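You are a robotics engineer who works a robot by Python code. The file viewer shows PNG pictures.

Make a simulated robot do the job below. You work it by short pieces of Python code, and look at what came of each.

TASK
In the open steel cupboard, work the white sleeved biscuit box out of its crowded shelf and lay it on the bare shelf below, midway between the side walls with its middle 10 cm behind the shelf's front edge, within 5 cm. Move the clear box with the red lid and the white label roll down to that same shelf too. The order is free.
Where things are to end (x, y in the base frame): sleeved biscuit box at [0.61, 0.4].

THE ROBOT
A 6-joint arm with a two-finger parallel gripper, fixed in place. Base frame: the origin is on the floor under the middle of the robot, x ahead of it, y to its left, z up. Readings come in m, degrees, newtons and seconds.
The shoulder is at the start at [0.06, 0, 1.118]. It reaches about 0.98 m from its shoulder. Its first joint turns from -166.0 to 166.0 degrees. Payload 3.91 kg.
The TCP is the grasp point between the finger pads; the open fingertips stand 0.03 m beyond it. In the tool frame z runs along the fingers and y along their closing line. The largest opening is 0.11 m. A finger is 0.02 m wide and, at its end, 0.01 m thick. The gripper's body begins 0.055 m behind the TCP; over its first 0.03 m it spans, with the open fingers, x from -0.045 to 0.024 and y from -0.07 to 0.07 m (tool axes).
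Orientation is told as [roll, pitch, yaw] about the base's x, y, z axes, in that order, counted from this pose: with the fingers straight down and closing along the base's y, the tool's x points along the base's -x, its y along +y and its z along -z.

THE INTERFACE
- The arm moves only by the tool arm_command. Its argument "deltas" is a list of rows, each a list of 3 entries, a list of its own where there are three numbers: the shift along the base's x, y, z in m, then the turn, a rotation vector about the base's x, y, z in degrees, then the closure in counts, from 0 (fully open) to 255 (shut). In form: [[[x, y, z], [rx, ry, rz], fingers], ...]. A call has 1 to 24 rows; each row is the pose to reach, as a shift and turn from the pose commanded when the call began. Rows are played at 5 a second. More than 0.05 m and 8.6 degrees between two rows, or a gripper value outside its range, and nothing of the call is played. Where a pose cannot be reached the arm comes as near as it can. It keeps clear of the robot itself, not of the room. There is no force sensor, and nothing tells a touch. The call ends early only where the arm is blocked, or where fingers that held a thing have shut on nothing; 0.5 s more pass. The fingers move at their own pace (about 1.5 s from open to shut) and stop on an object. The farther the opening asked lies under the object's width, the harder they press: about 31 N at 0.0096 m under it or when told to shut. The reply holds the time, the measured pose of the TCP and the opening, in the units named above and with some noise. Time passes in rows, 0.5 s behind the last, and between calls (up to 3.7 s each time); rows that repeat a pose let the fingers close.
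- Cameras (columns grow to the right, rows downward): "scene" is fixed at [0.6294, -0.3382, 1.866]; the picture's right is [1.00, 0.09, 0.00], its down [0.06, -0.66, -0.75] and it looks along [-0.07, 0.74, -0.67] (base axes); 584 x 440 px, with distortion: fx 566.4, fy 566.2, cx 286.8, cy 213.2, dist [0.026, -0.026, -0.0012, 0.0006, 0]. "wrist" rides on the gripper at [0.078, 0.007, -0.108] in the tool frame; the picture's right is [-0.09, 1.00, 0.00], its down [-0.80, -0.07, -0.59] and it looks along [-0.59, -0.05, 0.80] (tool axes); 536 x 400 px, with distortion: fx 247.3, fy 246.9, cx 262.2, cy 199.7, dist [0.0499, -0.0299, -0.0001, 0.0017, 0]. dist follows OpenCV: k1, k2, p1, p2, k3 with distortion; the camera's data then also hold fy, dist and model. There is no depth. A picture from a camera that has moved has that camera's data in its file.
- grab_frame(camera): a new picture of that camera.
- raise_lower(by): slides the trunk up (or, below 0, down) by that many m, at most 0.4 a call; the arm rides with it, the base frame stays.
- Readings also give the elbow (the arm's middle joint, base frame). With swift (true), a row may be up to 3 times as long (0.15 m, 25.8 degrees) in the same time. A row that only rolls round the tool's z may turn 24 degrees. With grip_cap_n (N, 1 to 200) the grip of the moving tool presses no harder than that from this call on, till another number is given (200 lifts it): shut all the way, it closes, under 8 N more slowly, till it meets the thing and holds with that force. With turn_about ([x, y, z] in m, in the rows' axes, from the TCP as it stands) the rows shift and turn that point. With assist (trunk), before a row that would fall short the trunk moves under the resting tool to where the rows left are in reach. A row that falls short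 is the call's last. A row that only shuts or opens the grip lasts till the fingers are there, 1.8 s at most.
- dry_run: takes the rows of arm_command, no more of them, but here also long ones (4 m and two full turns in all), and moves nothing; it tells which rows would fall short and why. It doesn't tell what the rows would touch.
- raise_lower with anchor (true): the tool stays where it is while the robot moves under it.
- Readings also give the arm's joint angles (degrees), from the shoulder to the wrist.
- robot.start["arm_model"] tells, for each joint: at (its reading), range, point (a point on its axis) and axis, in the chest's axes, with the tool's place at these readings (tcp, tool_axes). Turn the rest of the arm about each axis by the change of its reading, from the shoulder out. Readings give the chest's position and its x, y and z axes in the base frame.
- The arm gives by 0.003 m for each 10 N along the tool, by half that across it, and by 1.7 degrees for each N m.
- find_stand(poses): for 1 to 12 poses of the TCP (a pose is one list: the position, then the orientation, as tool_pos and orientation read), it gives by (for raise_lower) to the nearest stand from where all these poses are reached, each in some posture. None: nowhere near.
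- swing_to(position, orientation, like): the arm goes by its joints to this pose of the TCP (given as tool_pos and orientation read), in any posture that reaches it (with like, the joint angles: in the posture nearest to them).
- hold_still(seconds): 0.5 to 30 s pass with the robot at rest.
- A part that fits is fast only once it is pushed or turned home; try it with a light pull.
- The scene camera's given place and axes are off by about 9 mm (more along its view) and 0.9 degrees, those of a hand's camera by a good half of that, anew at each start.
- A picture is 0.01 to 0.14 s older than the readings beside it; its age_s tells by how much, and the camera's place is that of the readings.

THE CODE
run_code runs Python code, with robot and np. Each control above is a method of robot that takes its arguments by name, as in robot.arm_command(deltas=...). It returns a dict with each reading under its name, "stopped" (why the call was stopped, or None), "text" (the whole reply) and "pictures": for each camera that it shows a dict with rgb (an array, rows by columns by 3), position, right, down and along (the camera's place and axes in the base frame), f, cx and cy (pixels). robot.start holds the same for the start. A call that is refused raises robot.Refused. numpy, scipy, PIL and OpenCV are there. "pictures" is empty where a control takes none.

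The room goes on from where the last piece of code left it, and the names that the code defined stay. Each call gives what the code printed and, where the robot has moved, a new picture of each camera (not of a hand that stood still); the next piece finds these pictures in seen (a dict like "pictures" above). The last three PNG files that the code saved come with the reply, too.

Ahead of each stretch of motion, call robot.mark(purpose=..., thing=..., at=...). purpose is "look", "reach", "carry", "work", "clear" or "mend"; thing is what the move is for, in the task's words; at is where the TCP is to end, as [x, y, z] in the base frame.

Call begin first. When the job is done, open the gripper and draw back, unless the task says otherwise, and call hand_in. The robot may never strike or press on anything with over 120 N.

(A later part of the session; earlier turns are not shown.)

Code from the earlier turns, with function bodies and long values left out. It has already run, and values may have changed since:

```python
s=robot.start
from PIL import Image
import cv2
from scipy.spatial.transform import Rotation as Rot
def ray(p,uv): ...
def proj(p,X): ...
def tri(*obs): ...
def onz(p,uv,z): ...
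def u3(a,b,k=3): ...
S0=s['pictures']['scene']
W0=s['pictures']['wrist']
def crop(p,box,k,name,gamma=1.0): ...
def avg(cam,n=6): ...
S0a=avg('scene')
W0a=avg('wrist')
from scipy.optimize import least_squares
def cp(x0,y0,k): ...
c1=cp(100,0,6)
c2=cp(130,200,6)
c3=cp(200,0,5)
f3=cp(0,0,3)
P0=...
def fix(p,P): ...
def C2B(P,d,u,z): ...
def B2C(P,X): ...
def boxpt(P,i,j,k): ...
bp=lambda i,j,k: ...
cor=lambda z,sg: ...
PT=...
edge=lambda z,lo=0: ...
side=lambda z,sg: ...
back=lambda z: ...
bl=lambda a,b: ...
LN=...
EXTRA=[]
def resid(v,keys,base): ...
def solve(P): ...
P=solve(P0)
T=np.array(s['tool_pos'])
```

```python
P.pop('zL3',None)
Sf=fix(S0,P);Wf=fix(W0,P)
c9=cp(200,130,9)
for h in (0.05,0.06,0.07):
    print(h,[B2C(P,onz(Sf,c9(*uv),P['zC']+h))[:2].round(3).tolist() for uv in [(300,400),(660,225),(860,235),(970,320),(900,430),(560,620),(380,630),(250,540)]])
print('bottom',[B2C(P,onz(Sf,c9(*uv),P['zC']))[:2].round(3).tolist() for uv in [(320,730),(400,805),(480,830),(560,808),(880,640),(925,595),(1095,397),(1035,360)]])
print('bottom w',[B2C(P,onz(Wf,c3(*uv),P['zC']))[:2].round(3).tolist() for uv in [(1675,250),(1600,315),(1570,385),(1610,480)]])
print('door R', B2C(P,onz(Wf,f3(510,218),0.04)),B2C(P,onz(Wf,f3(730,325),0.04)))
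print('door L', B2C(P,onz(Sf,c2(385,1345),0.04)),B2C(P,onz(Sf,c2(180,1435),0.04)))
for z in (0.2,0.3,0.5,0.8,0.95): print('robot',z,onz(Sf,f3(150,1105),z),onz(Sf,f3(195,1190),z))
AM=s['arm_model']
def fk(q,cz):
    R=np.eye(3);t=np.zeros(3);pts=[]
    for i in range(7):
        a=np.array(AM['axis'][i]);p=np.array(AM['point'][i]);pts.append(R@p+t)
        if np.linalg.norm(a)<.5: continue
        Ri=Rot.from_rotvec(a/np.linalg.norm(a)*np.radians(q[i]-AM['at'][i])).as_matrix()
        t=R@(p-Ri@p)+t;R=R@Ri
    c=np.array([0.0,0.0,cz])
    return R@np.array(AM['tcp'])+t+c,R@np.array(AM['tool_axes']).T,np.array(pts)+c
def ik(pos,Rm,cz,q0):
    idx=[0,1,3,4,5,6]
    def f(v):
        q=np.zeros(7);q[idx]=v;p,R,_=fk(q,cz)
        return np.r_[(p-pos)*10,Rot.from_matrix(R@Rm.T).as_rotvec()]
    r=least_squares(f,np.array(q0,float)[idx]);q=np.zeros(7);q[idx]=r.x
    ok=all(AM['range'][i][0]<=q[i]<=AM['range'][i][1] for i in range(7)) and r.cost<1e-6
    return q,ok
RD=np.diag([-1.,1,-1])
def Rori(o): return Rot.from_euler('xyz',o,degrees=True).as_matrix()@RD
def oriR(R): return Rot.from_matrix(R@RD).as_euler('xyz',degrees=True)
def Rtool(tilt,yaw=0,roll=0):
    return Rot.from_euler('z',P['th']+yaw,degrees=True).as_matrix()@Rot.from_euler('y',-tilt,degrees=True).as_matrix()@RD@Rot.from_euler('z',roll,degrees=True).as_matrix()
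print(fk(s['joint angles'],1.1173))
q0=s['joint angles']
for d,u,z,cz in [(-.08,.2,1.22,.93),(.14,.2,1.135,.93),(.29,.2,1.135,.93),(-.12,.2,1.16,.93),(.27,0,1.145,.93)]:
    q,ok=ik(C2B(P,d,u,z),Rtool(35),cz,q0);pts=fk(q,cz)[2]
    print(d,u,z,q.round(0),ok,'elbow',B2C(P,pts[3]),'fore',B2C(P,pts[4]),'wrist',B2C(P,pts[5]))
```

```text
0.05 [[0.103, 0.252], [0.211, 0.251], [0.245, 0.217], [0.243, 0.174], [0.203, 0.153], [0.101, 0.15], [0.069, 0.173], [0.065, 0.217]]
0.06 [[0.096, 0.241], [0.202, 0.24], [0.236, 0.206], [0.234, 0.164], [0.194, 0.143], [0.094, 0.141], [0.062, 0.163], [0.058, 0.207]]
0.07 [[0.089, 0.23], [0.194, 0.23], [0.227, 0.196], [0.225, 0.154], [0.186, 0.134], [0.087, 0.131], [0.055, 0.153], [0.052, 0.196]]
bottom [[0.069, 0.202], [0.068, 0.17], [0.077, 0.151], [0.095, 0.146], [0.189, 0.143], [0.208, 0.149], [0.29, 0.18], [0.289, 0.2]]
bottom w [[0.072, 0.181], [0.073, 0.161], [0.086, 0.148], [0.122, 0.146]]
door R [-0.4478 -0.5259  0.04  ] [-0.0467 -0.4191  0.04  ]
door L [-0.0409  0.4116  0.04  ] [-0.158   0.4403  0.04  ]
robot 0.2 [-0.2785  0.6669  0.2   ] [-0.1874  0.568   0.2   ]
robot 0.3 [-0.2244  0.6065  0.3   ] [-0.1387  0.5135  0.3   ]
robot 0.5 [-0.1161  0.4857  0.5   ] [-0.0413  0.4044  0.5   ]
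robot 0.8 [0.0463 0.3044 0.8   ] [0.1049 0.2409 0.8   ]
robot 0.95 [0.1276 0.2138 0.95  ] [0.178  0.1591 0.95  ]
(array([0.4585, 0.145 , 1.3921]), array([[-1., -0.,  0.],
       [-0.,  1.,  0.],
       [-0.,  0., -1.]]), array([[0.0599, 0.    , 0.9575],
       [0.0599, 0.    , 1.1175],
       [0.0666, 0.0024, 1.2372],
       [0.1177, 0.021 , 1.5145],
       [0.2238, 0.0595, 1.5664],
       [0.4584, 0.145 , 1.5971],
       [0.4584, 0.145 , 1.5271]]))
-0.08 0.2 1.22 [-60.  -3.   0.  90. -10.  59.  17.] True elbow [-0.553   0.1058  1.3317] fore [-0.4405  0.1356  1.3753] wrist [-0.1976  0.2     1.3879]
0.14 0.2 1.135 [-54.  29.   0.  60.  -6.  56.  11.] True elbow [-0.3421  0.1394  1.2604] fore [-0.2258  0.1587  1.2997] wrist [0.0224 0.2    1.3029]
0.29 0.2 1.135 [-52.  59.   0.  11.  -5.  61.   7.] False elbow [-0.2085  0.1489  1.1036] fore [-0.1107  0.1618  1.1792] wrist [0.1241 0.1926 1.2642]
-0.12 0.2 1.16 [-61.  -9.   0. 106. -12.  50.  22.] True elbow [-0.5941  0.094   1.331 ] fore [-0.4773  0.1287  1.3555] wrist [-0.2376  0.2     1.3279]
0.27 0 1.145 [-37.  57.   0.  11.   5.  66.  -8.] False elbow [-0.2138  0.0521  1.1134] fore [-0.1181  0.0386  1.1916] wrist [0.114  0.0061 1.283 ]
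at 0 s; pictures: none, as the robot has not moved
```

```python
from scipy.interpolate import PchipInterpolator, CubicSpline
CMD={'p':np.array(s['tool_pos']),'R':Rori(s['orientation']),'g':0}
LAST=[s]
def plan(wps,v=0.035,w=6.5,n=None,gspan=(0,1),g=None):
    # wps: list of (pos,R); smooth path through them with eased timing
    ps=np.array([CMD['p']]+[x[0] for x in wps])-CMD['p']
    rs=np.array([np.zeros(3)]+[Rot.from_matrix(x[1]@CMD['R'].T).as_rotvec(degrees=True) for x in wps])
    seg=np.maximum(np.maximum(np.linalg.norm(np.diff(ps,axis=0),axis=1)/v,np.linalg.norm(np.diff(rs,axis=0),axis=1)/w),1e-3)
    k=np.r_[0,np.cumsum(seg)];f=PchipInterpolator(k,np.c_[ps,rs])
    if n is None: n=int(np.ceil(k[-1]))+2
    vel=np.minimum(1,np.minimum(np.arange(n)+1,n-np.arange(n))/3.);t=np.cumsum(vel)/vel.sum()
    g0=CMD['g'];g=g0 if g is None else g
    rows=[]
    for i,x in enumerate(f(t*k[-1])):
        a=np.clip(((i+1)/n-gspan[0])/(gspan[1]-gspan[0]),0,1)
        rows.append([x[:3].round(5).tolist(),x[3:].round(3).tolist(),int(round(g0+(g-g0)*a))])
    return rows
def report(r):
    LAST[0]=r
    print('stopped',r['stopped'],'t',r['time'],'tcpC',B2C(P,r['tool_pos']),'err',(np.array(r['tool_pos'])-CMD['p']).round(4),'rerr',Rot.from_matrix(Rori(r['orientation'])@CMD['R'].T).as_rotvec(degrees=True).round(2),'w',r['width'],'q',r['joint angles'],'cz',r['chest position'][2])
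def play(rows,**kw):
    r=robot.arm_command(deltas=rows,**kw)
    CMD['p']=CMD['p']+rows[-1][0];CMD['R']=Rot.from_rotvec(rows[-1][1],degrees=True).as_matrix()@CMD['R'];CMD['g']=rows[-1][2]
    report(r)
    if r['stopped']: print(r['text'])
    return r
def trunk(by,anchor=False):
    z0=LAST[0]['chest position'][2]
    r=robot.raise_lower(by=by,anchor=True) if anchor else robot.raise_lower(by=by)
    if not anchor: CMD['p']=CMD['p']+[0,0,by]
    report(r);return r
def preview(rows,cz=None,step=2):
    q=LAST[0]['joint angles'];cz=cz or LAST[0]['chest position'][2]
    for i,r in enumerate(rows):
        p=CMD['p']+r[0];R=Rot.from_rotvec(r[1],degrees=True).as_matrix()@CMD['R']
        q,ok=ik(p,R,cz,q);pts=fk(q,cz)[2]
        if i%step==0 or i==len(rows)-1 or not ok: print(i,ok,B2C(P,p).round(3),q.round(0),'elb',B2C(P,pts[3]).round(3),'wr',B2C(P,pts[5]).round(3),'cam',B2C(P,p+R@[.078,.007,-.108]).round(3))
tgt=C2B(P,-0.02,0.19,1.225)
rows=plan([(tgt,Rtool(35))]);preview(rows,step=3)
print(robot.dry_run(deltas=rows)['text'])
robot.mark(purpose='reach',thing='clear box with the red lid',at=C2B(P,.14,.19,1.14).tolist())
r=play(rows)
```

```text
0 True [-0.177 -0.067  1.388] [-21.   3.   0.  81.   0.  95.  20.] elb [-0.515  0.079  1.515] wr [-0.181 -0.066  1.593] cam [-0.231 -0.008  1.494]
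3 True [-0.138 -0.003  1.347] [-31.  -0.   0.  91.  -1.  79.  20.] elb [-0.532  0.093  1.518] wr [-0.171  0.007  1.549] cam [-0.216  0.05   1.441]
6 True [-0.094  0.07   1.301] [-42.  -0.   0. 100.  -3.  61.  19.] elb [-0.531  0.1    1.518] wr [-0.161  0.082  1.495] cam [-0.195  0.11   1.378]
9 True [-0.049  0.142  1.255] [-51.   3.   0. 105.  -7.  44.  19.] elb [-0.509  0.108  1.515] wr [-0.148  0.149  1.435] cam [-0.168  0.163  1.313]
12 True [-0.02   0.19   1.225] [-56.   7.   0. 107. -13.  32.  20.] elb [-0.483  0.119  1.51 ] wr [-0.138  0.19   1.393] cam [-0.146  0.197  1.269]
every row is in reach
stopped None t 3.1 tcpC [-0.0213  0.1876  1.226 ] err [ 0.0008 -0.0026  0.001 ] rerr [ 0.07 -0.07  0.06] w 0.11 q [-56.1, 6.7, 0.0, 107.6, -12.4, 31.8, 19.9] cz 1.1173
at 3 s; pictures: scene, wrist
```

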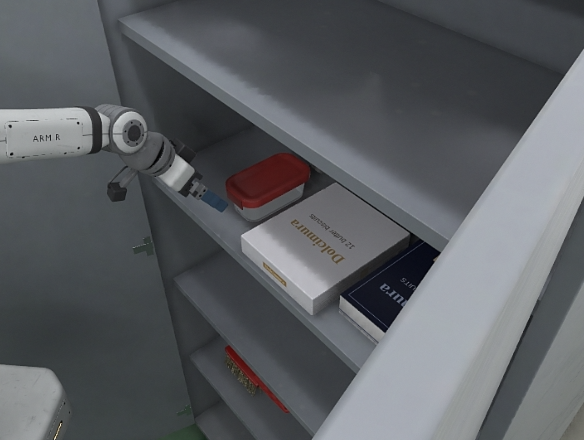

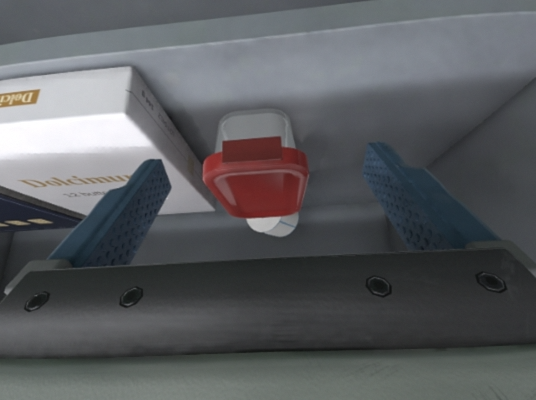

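```python
W1=avg('wrist',3);S1=avg('scene',3)
rr=robot.grab_frame(camera='wrist');print(rr['text']);print(W1['position'],seen['wrist']['position'],r['pictures']['wrist']['position'] if r['pictures'] else None)
crop(W1,(0,0,536,270),3,'c1.png',0.8)
crop(W1,(170,90,330,250),9,'c2.png',0.8)
crop(S1,(80,80,280,310),6,'c3.png',0.7)
```

```text
taken
[0.292  0.3624 1.2686] [0.292  0.3624 1.2686] None
at 3 s; pictures: c1.png, c2.png, c3.png
```

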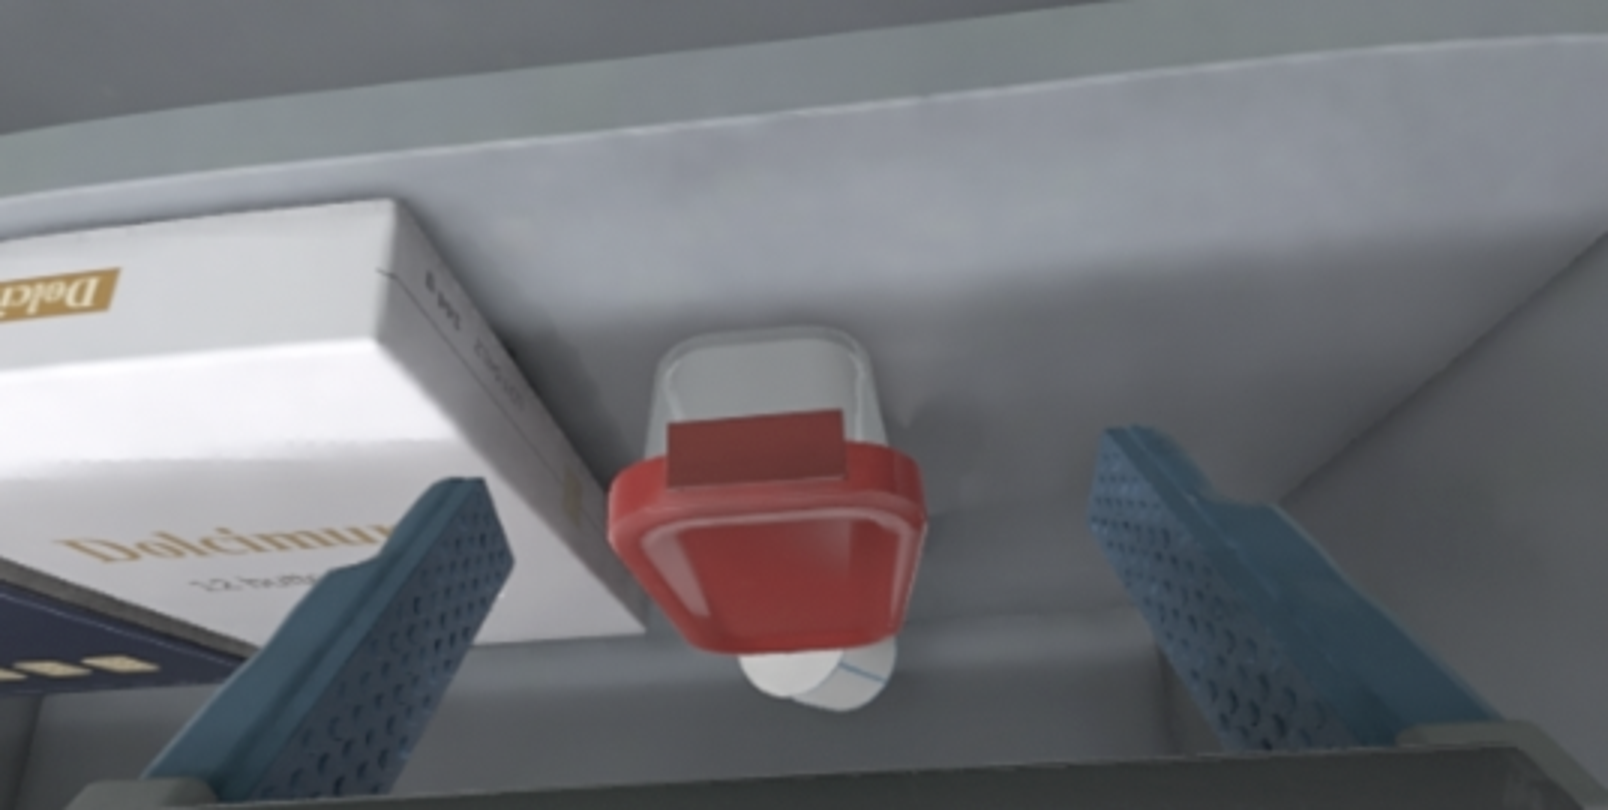

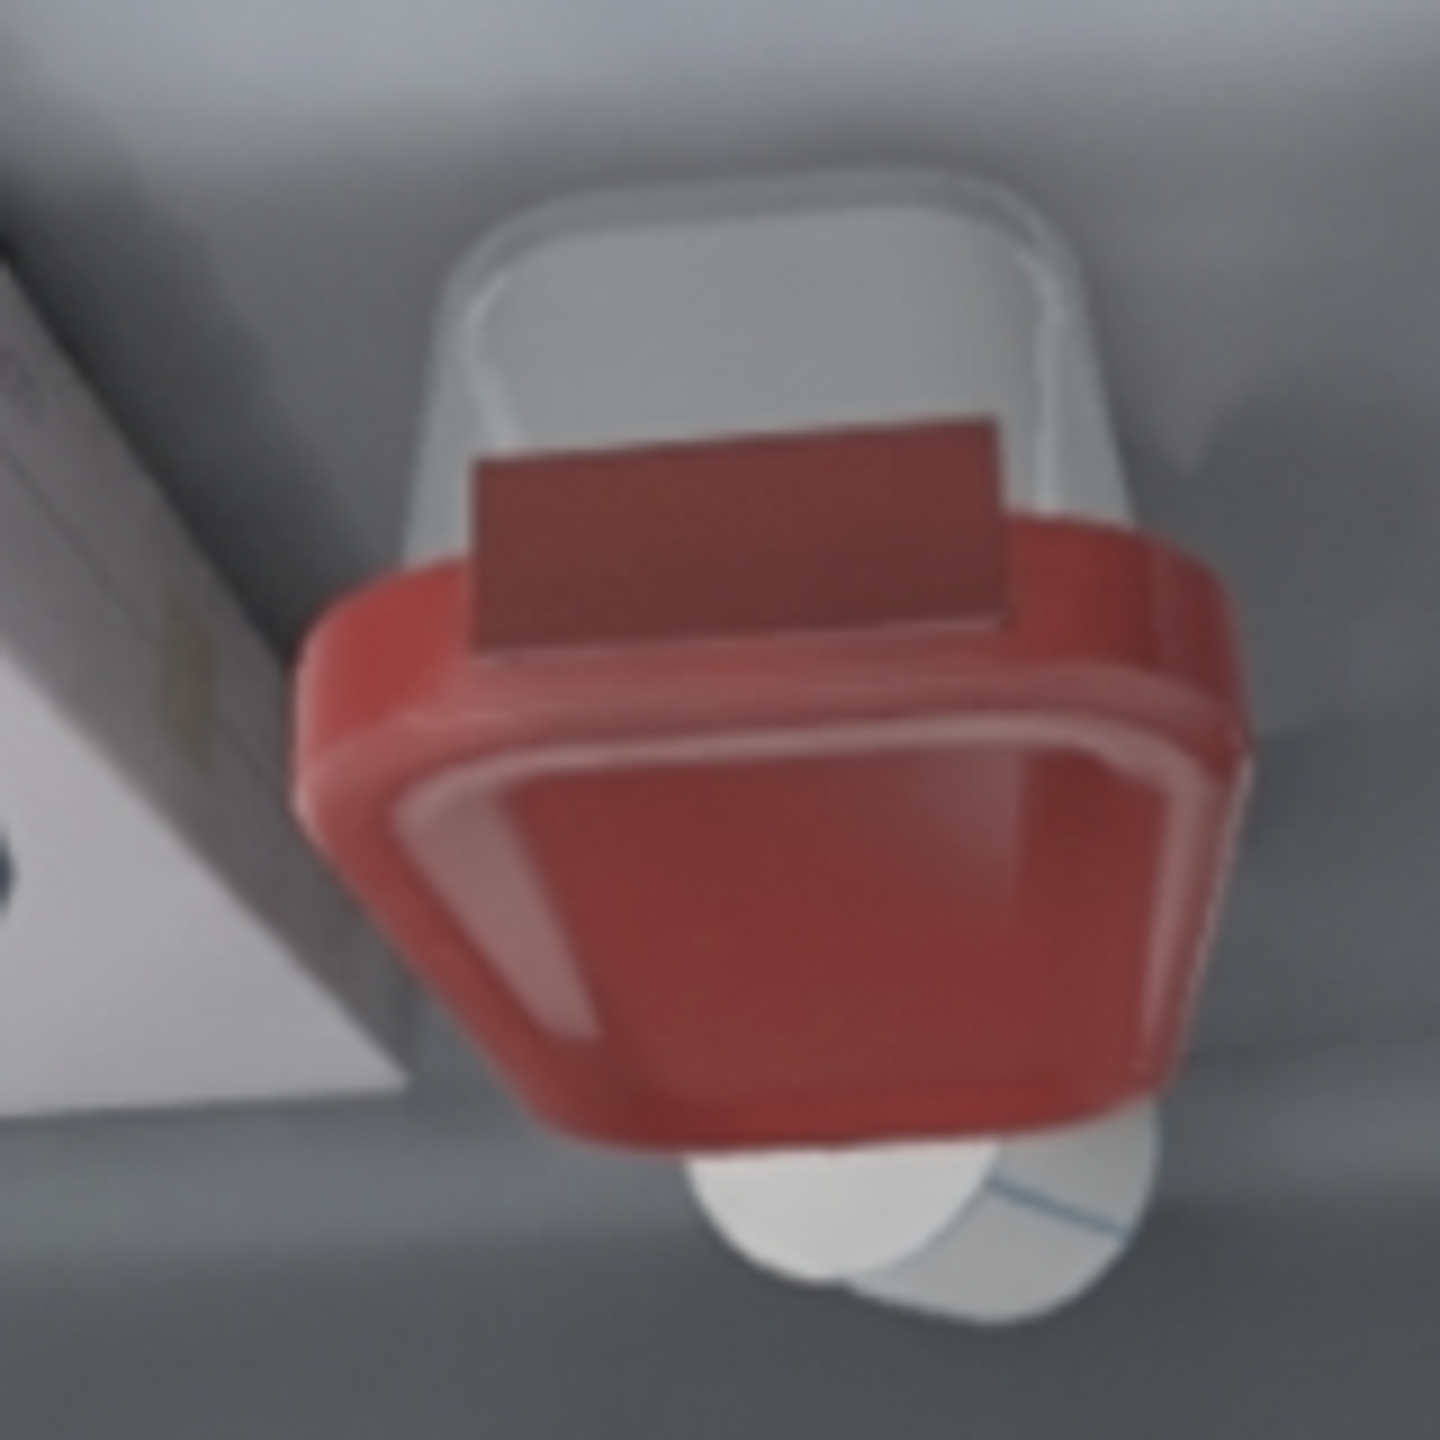

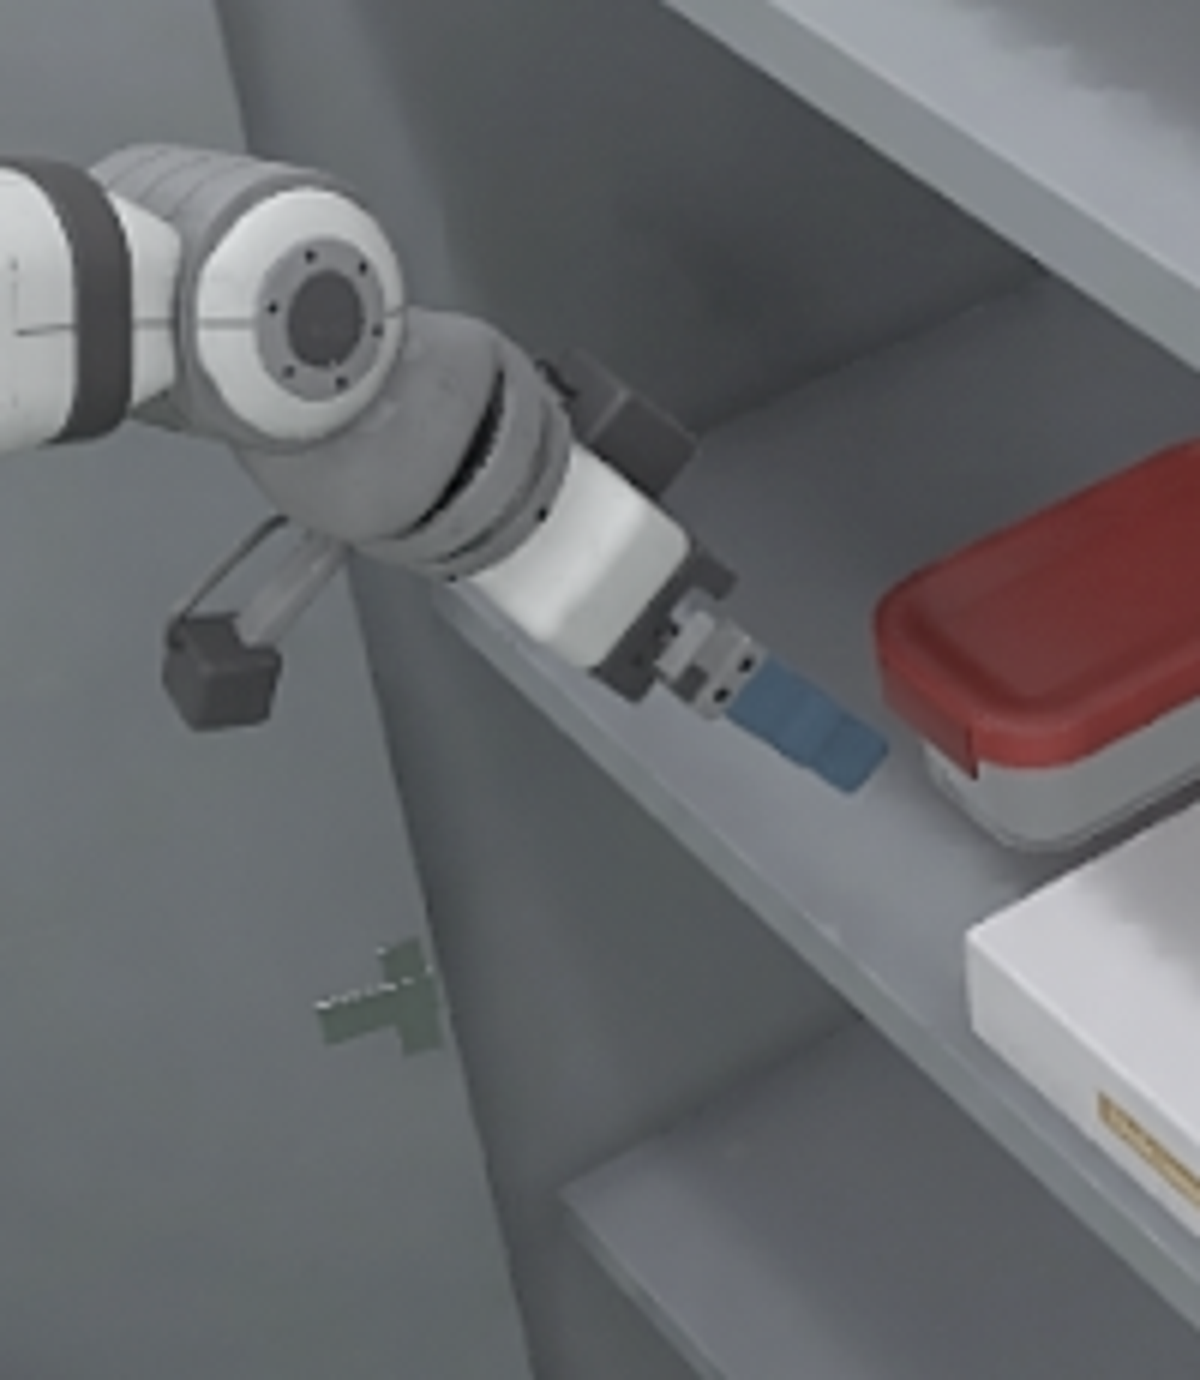

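```python
w9=cp(170,90,9);s6=cp(80,80,6)
PT+=[(W1,f3(379,340),bp(-1,1,1)),(W1,f3(397,196),bp(-1,1,0)),(W1,w9(410,1084),bp(1,1,1)),(S0,s6(562,1191),cor('zL',1)),(S0,s6(433,590),cor('zC',1))]
for uv in [f3(20,197),f3(400,154),f3(800,112),f3(1200,68)]: LN.append((W1,uv,edge('zC')))
for uv in [f3(20,132),f3(400,80),f3(1050,6)]: LN.append((W1,uv,edge('zC',1)))
LN+=[(W1,f3(1500,325),side('zC',1)),(W1,f3(1290,495),side('zC',1)),(W1,f3(5,371),bl((-1,1,1),(-1,-1,1))),(W1,f3(5,239),bl((-1,1,0),(-1,-1,0))),(W1,f3(240,641),bl((-1,-1,1),(1,-1,1))),(W1,f3(5,559),bl((-1,-1,1),(1,-1,1))),(W1,w9(5,1115),bl((1,1,1),(1,-1,1)))]
# red box clip corners as tie points
P.update(rd=0.06,ru=0.19,ra=0.,cw=0.022,cz0=0.035,cz1=0.055)
def redpt(P,d,u,z):
    a=np.radians(P['ra']);return C2B(P,P['rd']+d*np.cos(a)-u*np.sin(a),P['ru']+d*np.sin(a)+u*np.cos(a),P['zC']+z)
PT+=[(W1,w9(472,460),lambda P:redpt(P,0,-P['cw'],P['cz0'])),(W1,w9(997,414),lambda P:redpt(P,0,P['cw'],P['cz0'])),(W1,w9(470,655),lambda P:redpt(P,0,-P['cw'],P['cz1'])),(W1,w9(1008,613),lambda P:redpt(P,0,P['cw'],P['cz1'])),
 (S0,c9(381,720),lambda P:redpt(P,0,-P['cw'],P['cz0'])),(S0,c9(373,646),lambda P:redpt(P,0,-P['cw'],P['cz1']))]
P=solve(P)
R1=Rori(r['orientation']);T1=np.array(r['tool_pos'])
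tips=np.array([[.01,-.055,.03],[-.01,-.055,.03],[.01,.055,.03],[-.01,.055,.03]])
print(proj(W1,T1+tips@R1.T),proj(fix(W1,P),T1+tips@R1.T),[f3(484,478),f3(514,562),f3(1102,432),f3(1088,522)])
print(proj(fix(S0,P),T1+np.array([[.01,-.065,.03],[-.01,-.055,.03]])@R1.T),s6(850,797),s6(890,745))
```

```text
th=44.7629(0.2659) ox=0.5300(0.0014) oy=0.3230(0.0033) W=0.4229(0.0024) zU=1.4519(0.0030) zC=1.1051(0.0030) zL=0.7556(0.0046) zL2=0.4051(0.0066) t=0.0235(0.0007) D=0.4178(0.0036) bu=-0.0026(0.0016) bd=0.1311(0.0009) ba=0.1324(0.1634) bw=0.1978(0.0009) bl=0.2402(0.0015) bh=0.0424(0.0007) sx=-0.0039(0.0037) sy=-0.0033(0.0036) sz=-0.0047(0.0055) sa=-0.0839(0.1517) sb=-0.0992(0.1930) sc=0.4642(0.1831) wx=0.0002(0.0023) wy=-0.0002(0.0025) wz=0.0172(0.0018) wa=0.3007(0.1477) wb=-0.2230(0.2058) wc=-0.2481(0.1857) rd=0.0546(0.0012) ru=0.1771(0.0013) ra=0.4460(1.1117) cw=0.0246(0.0003) cz0=0.0413(0.0011) cz1=0.0618(0.0011)
[-0.1 -0.6  1.1 -0.4 -0.3 -0.2 -1.   0.3  0.7  1.   0.   0.6 -0.4 -0.3
  1.   0.5  0.3  0.7 -0.3  0.5 -0.3 -1.2 -0.2 -0.4 -0.7  0.6 -0.4 -0.5
  0.1 -0.  -1.4 -0.   0.6 -0.5  0.6  0.7 -0.9 -0.3 -2.5 -9.5 -0.1 -0.1
 -0.4  0.1  0.1  0.2  0.4 -0.1 -0.2 -0.   0.2  0.3  0.4  0.  -0.1  1.1
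 -0.5 -0.1  0.4 -0.1 -0.7 -0.7 -0.1  0.7  0.  -0.7 -0.7 -0.5  1.3 -0.2
 -0.3  0.1  1.1 -0.5  0.5 -0.9  0.4 -0.7 -0.3 -0.6 -1.1 -0.5  0.9 -0.3
  0.2 -0.2  0.   0.4  0.1  0.6  0.1  0.2 -0.4 -0.1  0.8 -0.2 -0.7 -0.2
 -0.4  1.  -0.2  0.5  0.7 -0.  -0.7 -0.6 -0.5 -0.1 -0.2  0.8  0.1 -0.1
  3.4  0.9 -0.6 -0.7 -2.2 -1.6]
[[170.7233 164.479 ]
 [180.0039 190.8423]
 [350.1342 149.8672]
 [346.2556 178.356 ]] [[160.2786 161.2844]
 [171.369  191.011 ]
 [362.7521 145.294 ]
 [357.3489 177.7457]] [(161.0, 159.0), (171.0, 187.0), (367.0, 143.66666666666666), (362.3333333333333, 173.66666666666666)]
[[223.0191 211.8925]
 [226.7582 200.4337]] (221.25, 212.41666666666666) (227.91666666666666, 203.75)
at 3 s; pictures: none, as the robot has not moved
```

```python
PT=[x for x in PT if not np.allclose(x[1],s6(433,590))]
def tipres(P):
    q=proj(fix(W1,P),T1+np.array([[.0095,-.055,.0295],[-.009,-.055,.0295],[.0095,.055,.0295],[-.009,.055,.0295]])@R1.T)
    return ((q-np.array([f3(484,478),f3(514,562),f3(1102,432),f3(1088,522)]))/2.).ravel()
EXTRA[:]=[tipres]
P=solve(P)
Sf=fix(S0,P);W1f=fix(W1,P)
for h in (0.06,0.064,0.068):
    print(h,'scene',[B2C(P,onz(Sf,c9(*uv),P['zC']+h))[:2].round(3).tolist() for uv in [(300,400),(660,225),(860,235),(970,320)]])
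    print(h,'wrist',[B2C(P,onz(W1f,w9(*uv),P['zC']+h))[:2].round(3).tolist() for uv in [(310,835),(535,1110),(1250,790),(1175,1075),(850,1152)]])
```

```text
th=44.6323(0.2205) ox=0.5309(0.0012) oy=0.3236(0.0016) W=0.4246(0.0024) zU=1.4527(0.0017) zC=1.1055(0.0016) zL=0.7547(0.0037) zL2=0.4032(0.0059) t=0.0236(0.0007) D=0.4195(0.0036) bu=-0.0040(0.0014) bd=0.1314(0.0009) ba=0.1820(0.1617) bw=0.1982(0.0009) bl=0.2407(0.0015) bh=0.0425(0.0007) sx=-0.0025(0.0031) sy=-0.0018(0.0031) sz=-0.0077(0.0048) sa=0.0054(0.1417) sb=-0.0683(0.1690) sc=0.5219(0.1603) wx=-0.0010(0.0008) wy=0.0014(0.0007) wz=0.0175(0.0010) wa=0.3261(0.1333) wb=-0.2012(0.1801) wc=-0.1154(0.1478) rd=0.0546(0.0012) ru=0.1762(0.0013) ra=0.2676(1.1094) cw=0.0247(0.0003) cz0=0.0417(0.0011) cz1=0.0623(0.0011)
[-0.1 -0.6  1.1 -0.3 -0.3 -0.4 -0.9  0.3  0.8  1.   0.2  0.7 -0.1 -0.3
  1.   0.5  0.5  1.  -0.2  0.7 -0.6 -1.3 -0.4 -0.4 -0.9  0.4 -0.8 -0.6
  0.2  0.1 -1.2 -0.3  0.5 -0.6  0.3  0.5 -1.2 -0.5 -0.1 -0.1 -0.5  0.1
  0.1  0.1  0.4 -0.1 -0.2 -0.1  0.2  0.1  0.5  0.  -0.1  1.2 -0.4 -0.
  0.3 -0.1 -0.6 -0.8 -0.1  0.8  0.1 -0.5 -0.4 -0.6  1.1 -0.4 -0.5  0.1
  1.  -0.6  0.6 -0.7  0.6 -0.6  0.2 -0.3 -0.8 -0.3  0.9 -0.3  0.3 -0.3
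  0.1  0.4  0.   0.6  0.1  0.2 -0.4 -0.1  0.8 -0.2 -0.8 -0.2 -0.5  1.
 -0.2  0.3  0.5 -0.1 -0.4 -0.3 -0.8  0.  -0.1  0.9 -0.3  0.5  3.5  0.9
 -0.6 -0.3 -2.  -1.5  0.5  0.4  0.6  0.4 -0.9 -0.2 -1.2  0. ]
0.06 scene [[0.094, 0.234], [0.198, 0.234], [0.232, 0.2], [0.23, 0.159]]
0.06 wrist [[0.098, 0.124], [0.212, 0.126], [0.104, 0.228], [0.216, 0.227], [0.251, 0.173]]
0.064 scene [[0.091, 0.23], [0.195, 0.229], [0.228, 0.196], [0.226, 0.155]]
0.064 wrist [[0.089, 0.126], [0.198, 0.128], [0.095, 0.226], [0.202, 0.226], [0.236, 0.174]]
0.068 scene [[0.089, 0.225], [0.191, 0.225], [0.224, 0.192], [0.222, 0.151]]
0.068 wrist [[0.08, 0.129], [0.185, 0.131], [0.086, 0.225], [0.188, 0.225], [0.22, 0.175]]
at 3 s; pictures: none, as the robot has not moved
```

```python
CMD['p']=CMD['p']+[0.0003,-0.0015,0]
zC=P['zC'];zL=P['zL']
rows=plan([(C2B(P,0.085,0.1765,1.217),Rtool(35)),(C2B(P,0.144,0.1765,zC+0.05),Rtool(35))],v=0.022);preview(rows,step=3)
r=play(rows)
```

```text
0 True [-0.008  0.187  1.225] [-56.   8.   0. 106. -12.  32.  19.] elb [-0.472  0.118  1.509] wr [-0.125  0.187  1.393] cam [-0.134  0.194  1.269]
3 True [0.05  0.179 1.222] [-54.  16.   0.  96.  -9.  34.  15.] elb [-0.42   0.123  1.493] wr [-0.067  0.179  1.39 ] cam [-0.076  0.186  1.266]
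6 True [0.103 0.176 1.209] [-52.  23.   0.  87.  -8.  35.  13.] elb [-0.371  0.127  1.47 ] wr [-0.015  0.176  1.377] cam [-0.023  0.183  1.253]
9 True [0.14  0.176 1.162] [-52.  30.   0.  83.  -8.  32.  13.] elb [-0.329  0.131  1.443] wr [0.022 0.176 1.33 ] cam [0.014 0.183 1.206]
10 True [0.144 0.177 1.155] [-52.  31.   0.  83.  -8.  31.  13.] elb [-0.324  0.131  1.439] wr [0.026 0.177 1.323] cam [0.018 0.184 1.199]
stopped None t 5.8 tcpC [0.1447 0.177  1.1561] err [0.0001 0.0008 0.0006] rerr [0.19 0.04 0.18] w 0.11 q [-52.0, 31.4, 0.0, 82.6, -7.9, 31.4, 12.8] cz 1.1173
at 6 s; pictures: scene, wrist
```

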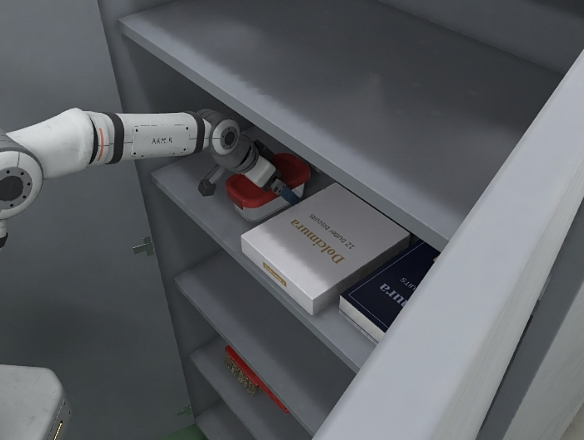

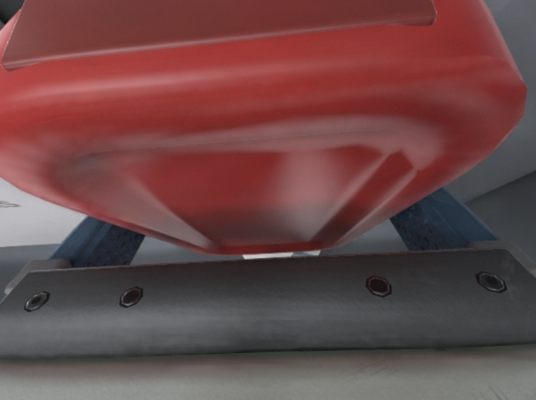

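```python
r=play([[[0,0,0],[0,0,0],255]],grip_cap_n=22)
robot.mark(purpose='carry',thing='clear box with the red lid',at=C2B(P,.14,.305,zL+.05).tolist())
if 0.085<r['width']<0.104:
    rows=plan([(C2B(P,0.138,0.178,zC+0.068),Rtool(35)),(C2B(P,0.09,0.185,zC+0.075),Rtool(35))],v=0.02)
    r=play(rows)
    crop(avg('scene',3),(150,100,350,260),6,'c1.png',0.7)
```

```text
stopped None t 7.1 tcpC [0.1448 0.1765 1.1557] err [0.0005 0.0005 0.0002] rerr [0.19 0.04 0.18] w 0.0976 q [-52.0, 31.4, 0.0, 82.6, -7.9, 31.4, 12.7] cz 1.1173
stopped None t 8.8 tcpC [0.0909 0.1843 1.1796] err [ 0.0011  0.0001 -0.0009] rerr [0.19 0.04 0.18] w 0.0976 q [-53.4, 23.0, 0.0, 92.2, -9.7, 30.4, 15.6] cz 1.1173
at 9 s; pictures: scene, wrist, c1.png
```

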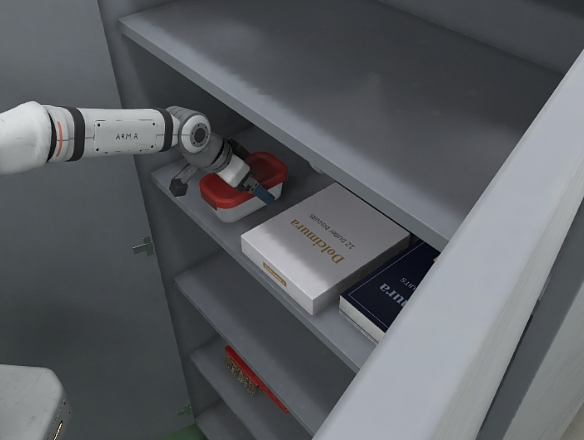

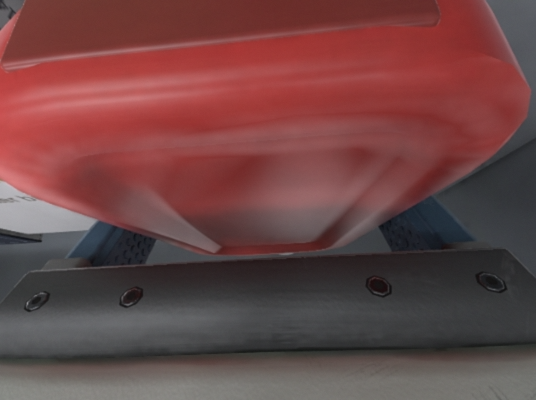

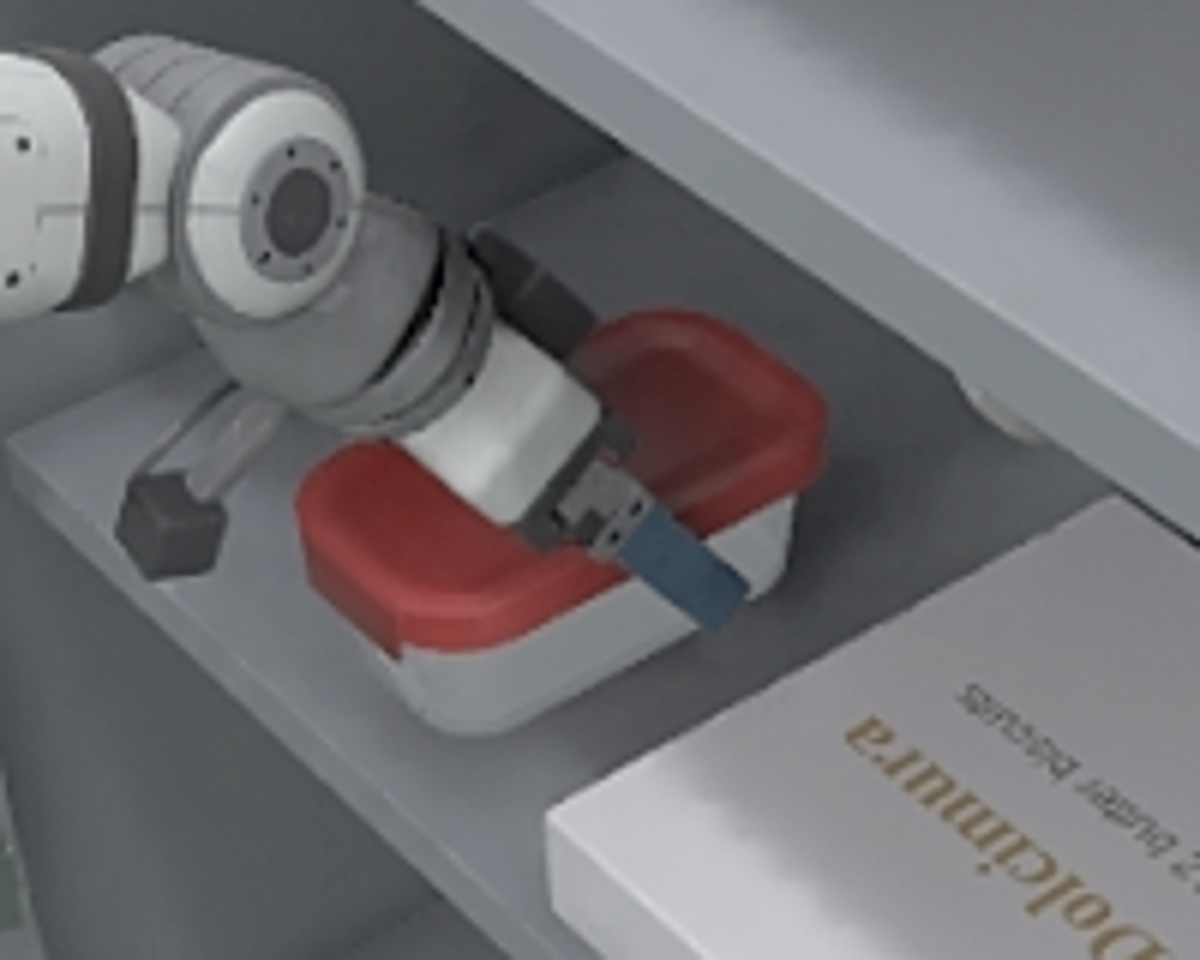

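```python
rows=plan([(C2B(P,-0.11,0.25,zC+0.075),Rtool(35))],v=0.035);preview(rows,step=3)
print(robot.dry_run(deltas=rows)['text'])
r=play(rows)
if not r['stopped']:
    r=trunk(-0.345)
    S2=avg('scene',3);r2=r
    crop(S2,(60,200,280,400),6,'c1.png',0.7)
```

```text
0 True [0.08  0.188 1.18 ] [-54.  22.   0.  94. -11.  30.  17.] elb [-0.382  0.131  1.475] wr [-0.037  0.188  1.348] cam [-0.045  0.195  1.224]
3 True [0.004 0.213 1.18 ] [-59.  12.   0. 107. -18.  27.  28.] elb [-0.443  0.13   1.5  ] wr [-0.113  0.213  1.348] cam [-0.122  0.22   1.224]
6 True [-0.081  0.241  1.18 ] [-66.   3.   0. 120. -27.  27.  42.] elb [-0.509  0.121  1.515] wr [-0.199  0.241  1.348] cam [-0.207  0.248  1.224]
8 True [-0.11  0.25  1.18] [-69.  -0.   0. 123. -30.  28.  47.] elb [-0.53   0.115  1.518] wr [-0.228  0.25   1.348] cam [-0.236  0.257  1.224]
every row is in reach
stopped None t 11.1 tcpC [-0.1106  0.2523  1.1797] err [-0.0021  0.0012 -0.0008] rerr [0.19 0.04 0.18] w 0.0976 q [-68.8, -0.3, 0.0, 123.3, -30.1, 27.6, 47.3] cz 1.1173
stopped None t 15.8 tcpC [-0.1093  0.2511  0.8357] err [-0.0003  0.0013  0.0002] rerr [0.19 0.04 0.18] w 0.0976 q [-68.6, -0.3, 0.0, 123.1, -29.8, 27.8, 46.9] cz 0.772
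at 16 s; pictures: scene, wrist, c1.png
```

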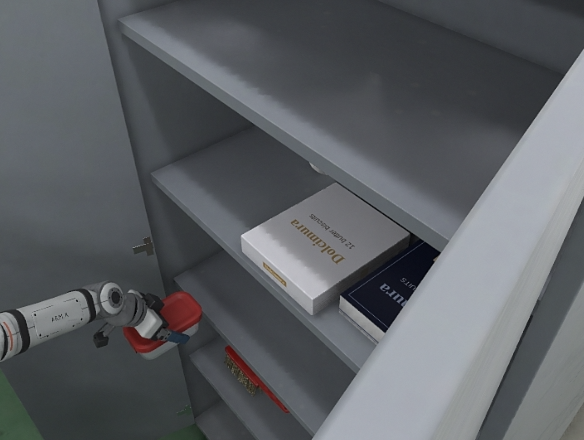

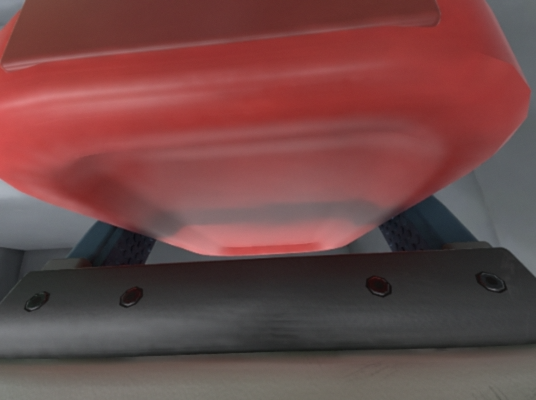

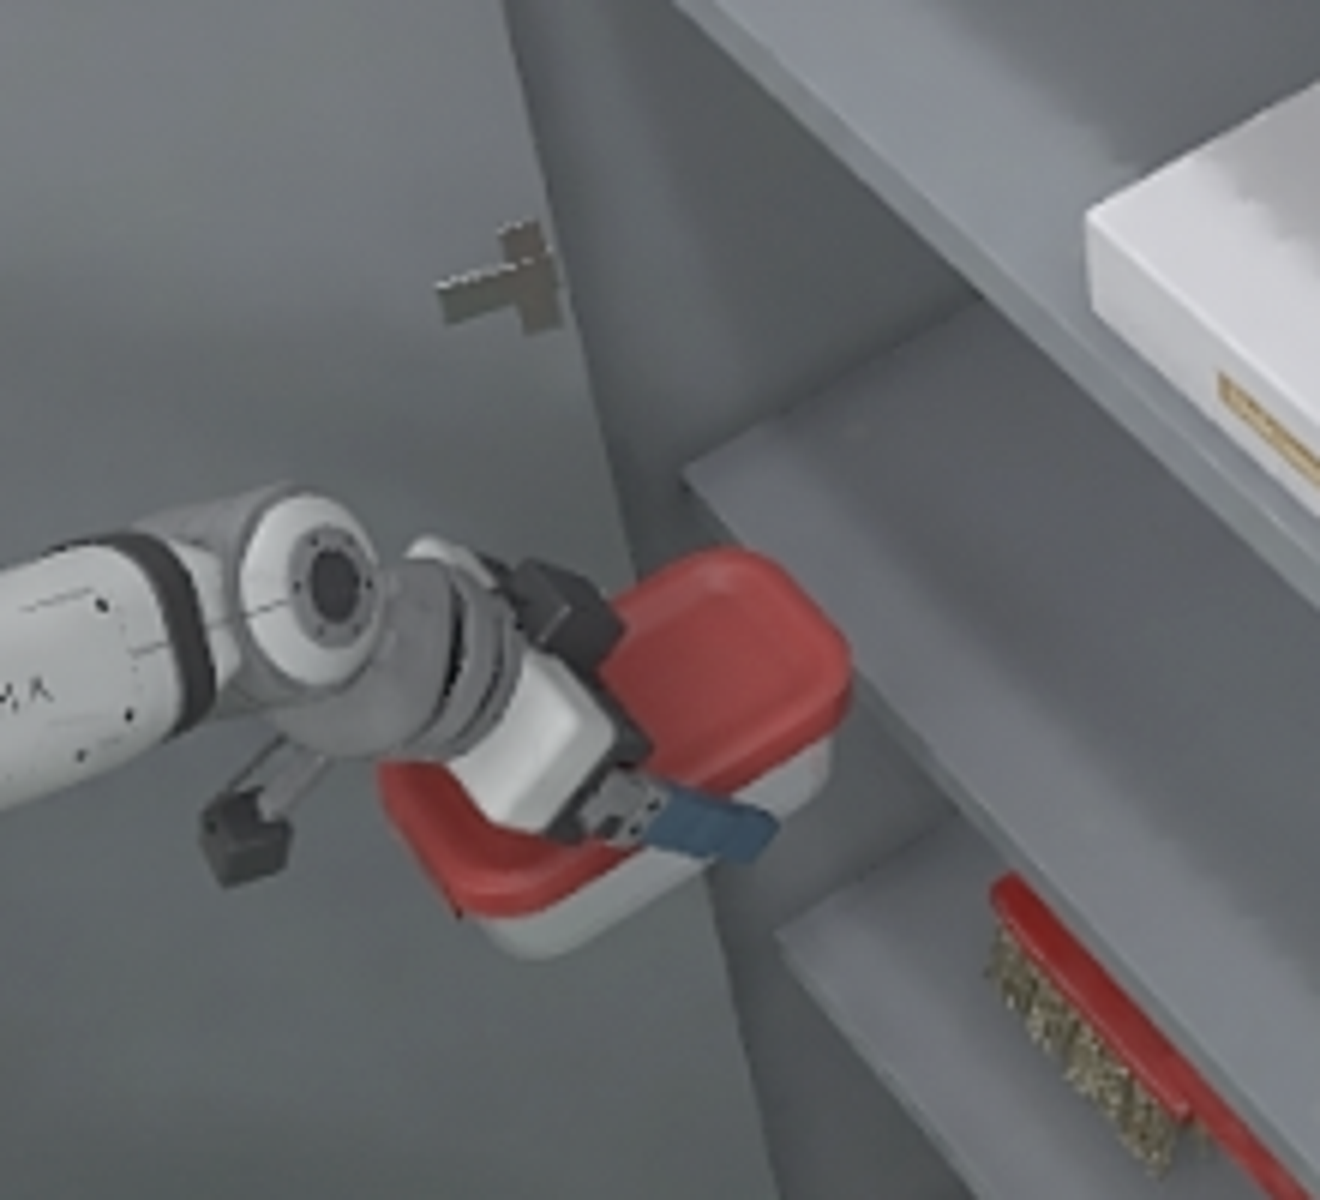

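```python
T2=np.array(r2['tool_pos']);R2=Rori(r2['orientation']);k6=cp(60,200,6)
print(proj(Sf,T2+np.array([[.01,-.059,.03],[-.01,-.049,.03]])@R2.T),k6(752,865),k6(780,820))
print(proj(Sf,redpt(P,0,-P['cw'],P['cz0'])+T2-C2B(P,0.1448,0.1765,1.1557)),k6(459,917))
rows=plan([(C2B(P,0.03,0.295,0.833),Rtool(35)),(C2B(P,0.125,0.305,0.824),Rtool(35)),(C2B(P,0.135,0.305,0.812),Rtool(35))],v=0.028)
end=np.array(rows[-1][0])
for dz in (0.003,0.0055,0.007): rows.append([(end-[0,0,dz]).tolist(),rows[-1][1],255])
preview(rows,step=3)
r=play(rows)
crop(avg('scene',3),(100,180,280,340),7,'c1.png',0.7)
```

```text
[[184.7094 343.5578]
 [187.8803 333.7939]] (184.91666666666669, 343.75) (189.58333333333334, 336.25)
[[135.9832 352.2018]] (136.08333333333331, 352.41666666666663)
0 True [-0.102  0.254  0.835] [-69.   1.   0. 122. -30.  28.  47.] elb [-0.522  0.118  1.172] wr [-0.22   0.254  1.003] cam [-0.228  0.261  0.879]
3 True [-0.037  0.278  0.835] [-68.  10.   0. 111. -28.  29.  44.] elb [-0.464  0.143  1.159] wr [-0.154  0.278  1.003] cam [-0.163  0.285  0.878]
6 True [0.038 0.297 0.833] [-67.  20.   0.  97. -24.  32.  39.] elb [-0.401  0.166  1.134] wr [-0.08   0.297  1.001] cam [-0.088  0.304  0.876]
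9 True [0.117 0.305 0.826] [-65.  31.   0.  80. -19.  37.  32.] elb [-0.337  0.182  1.095] wr [-0.001  0.305  0.994] cam [-0.009  0.312  0.87 ]
12 True [0.135 0.305 0.809] [-64.  34.   0.  78. -19.  36.  32.] elb [-0.319  0.186  1.08 ] wr [0.017 0.305 0.977] cam [0.009 0.312 0.853]
14 True [0.135 0.305 0.805] [-64.  35.   0.  78. -19.  36.  32.] elb [-0.319  0.187  1.08 ] wr [0.017 0.305 0.973] cam [0.009 0.312 0.849]
stopped None t 19.1 tcpC [0.1349 0.3039 0.8094] err [ 0.0007 -0.0009  0.0044] rerr [0.06 0.06 0.13] w 0.0976 q [-64.0, 34.6, 0.0, 77.6, -18.7, 35.8, 31.3] cz 0.7723
at 19 s; pictures: scene, wrist, c1.png
```

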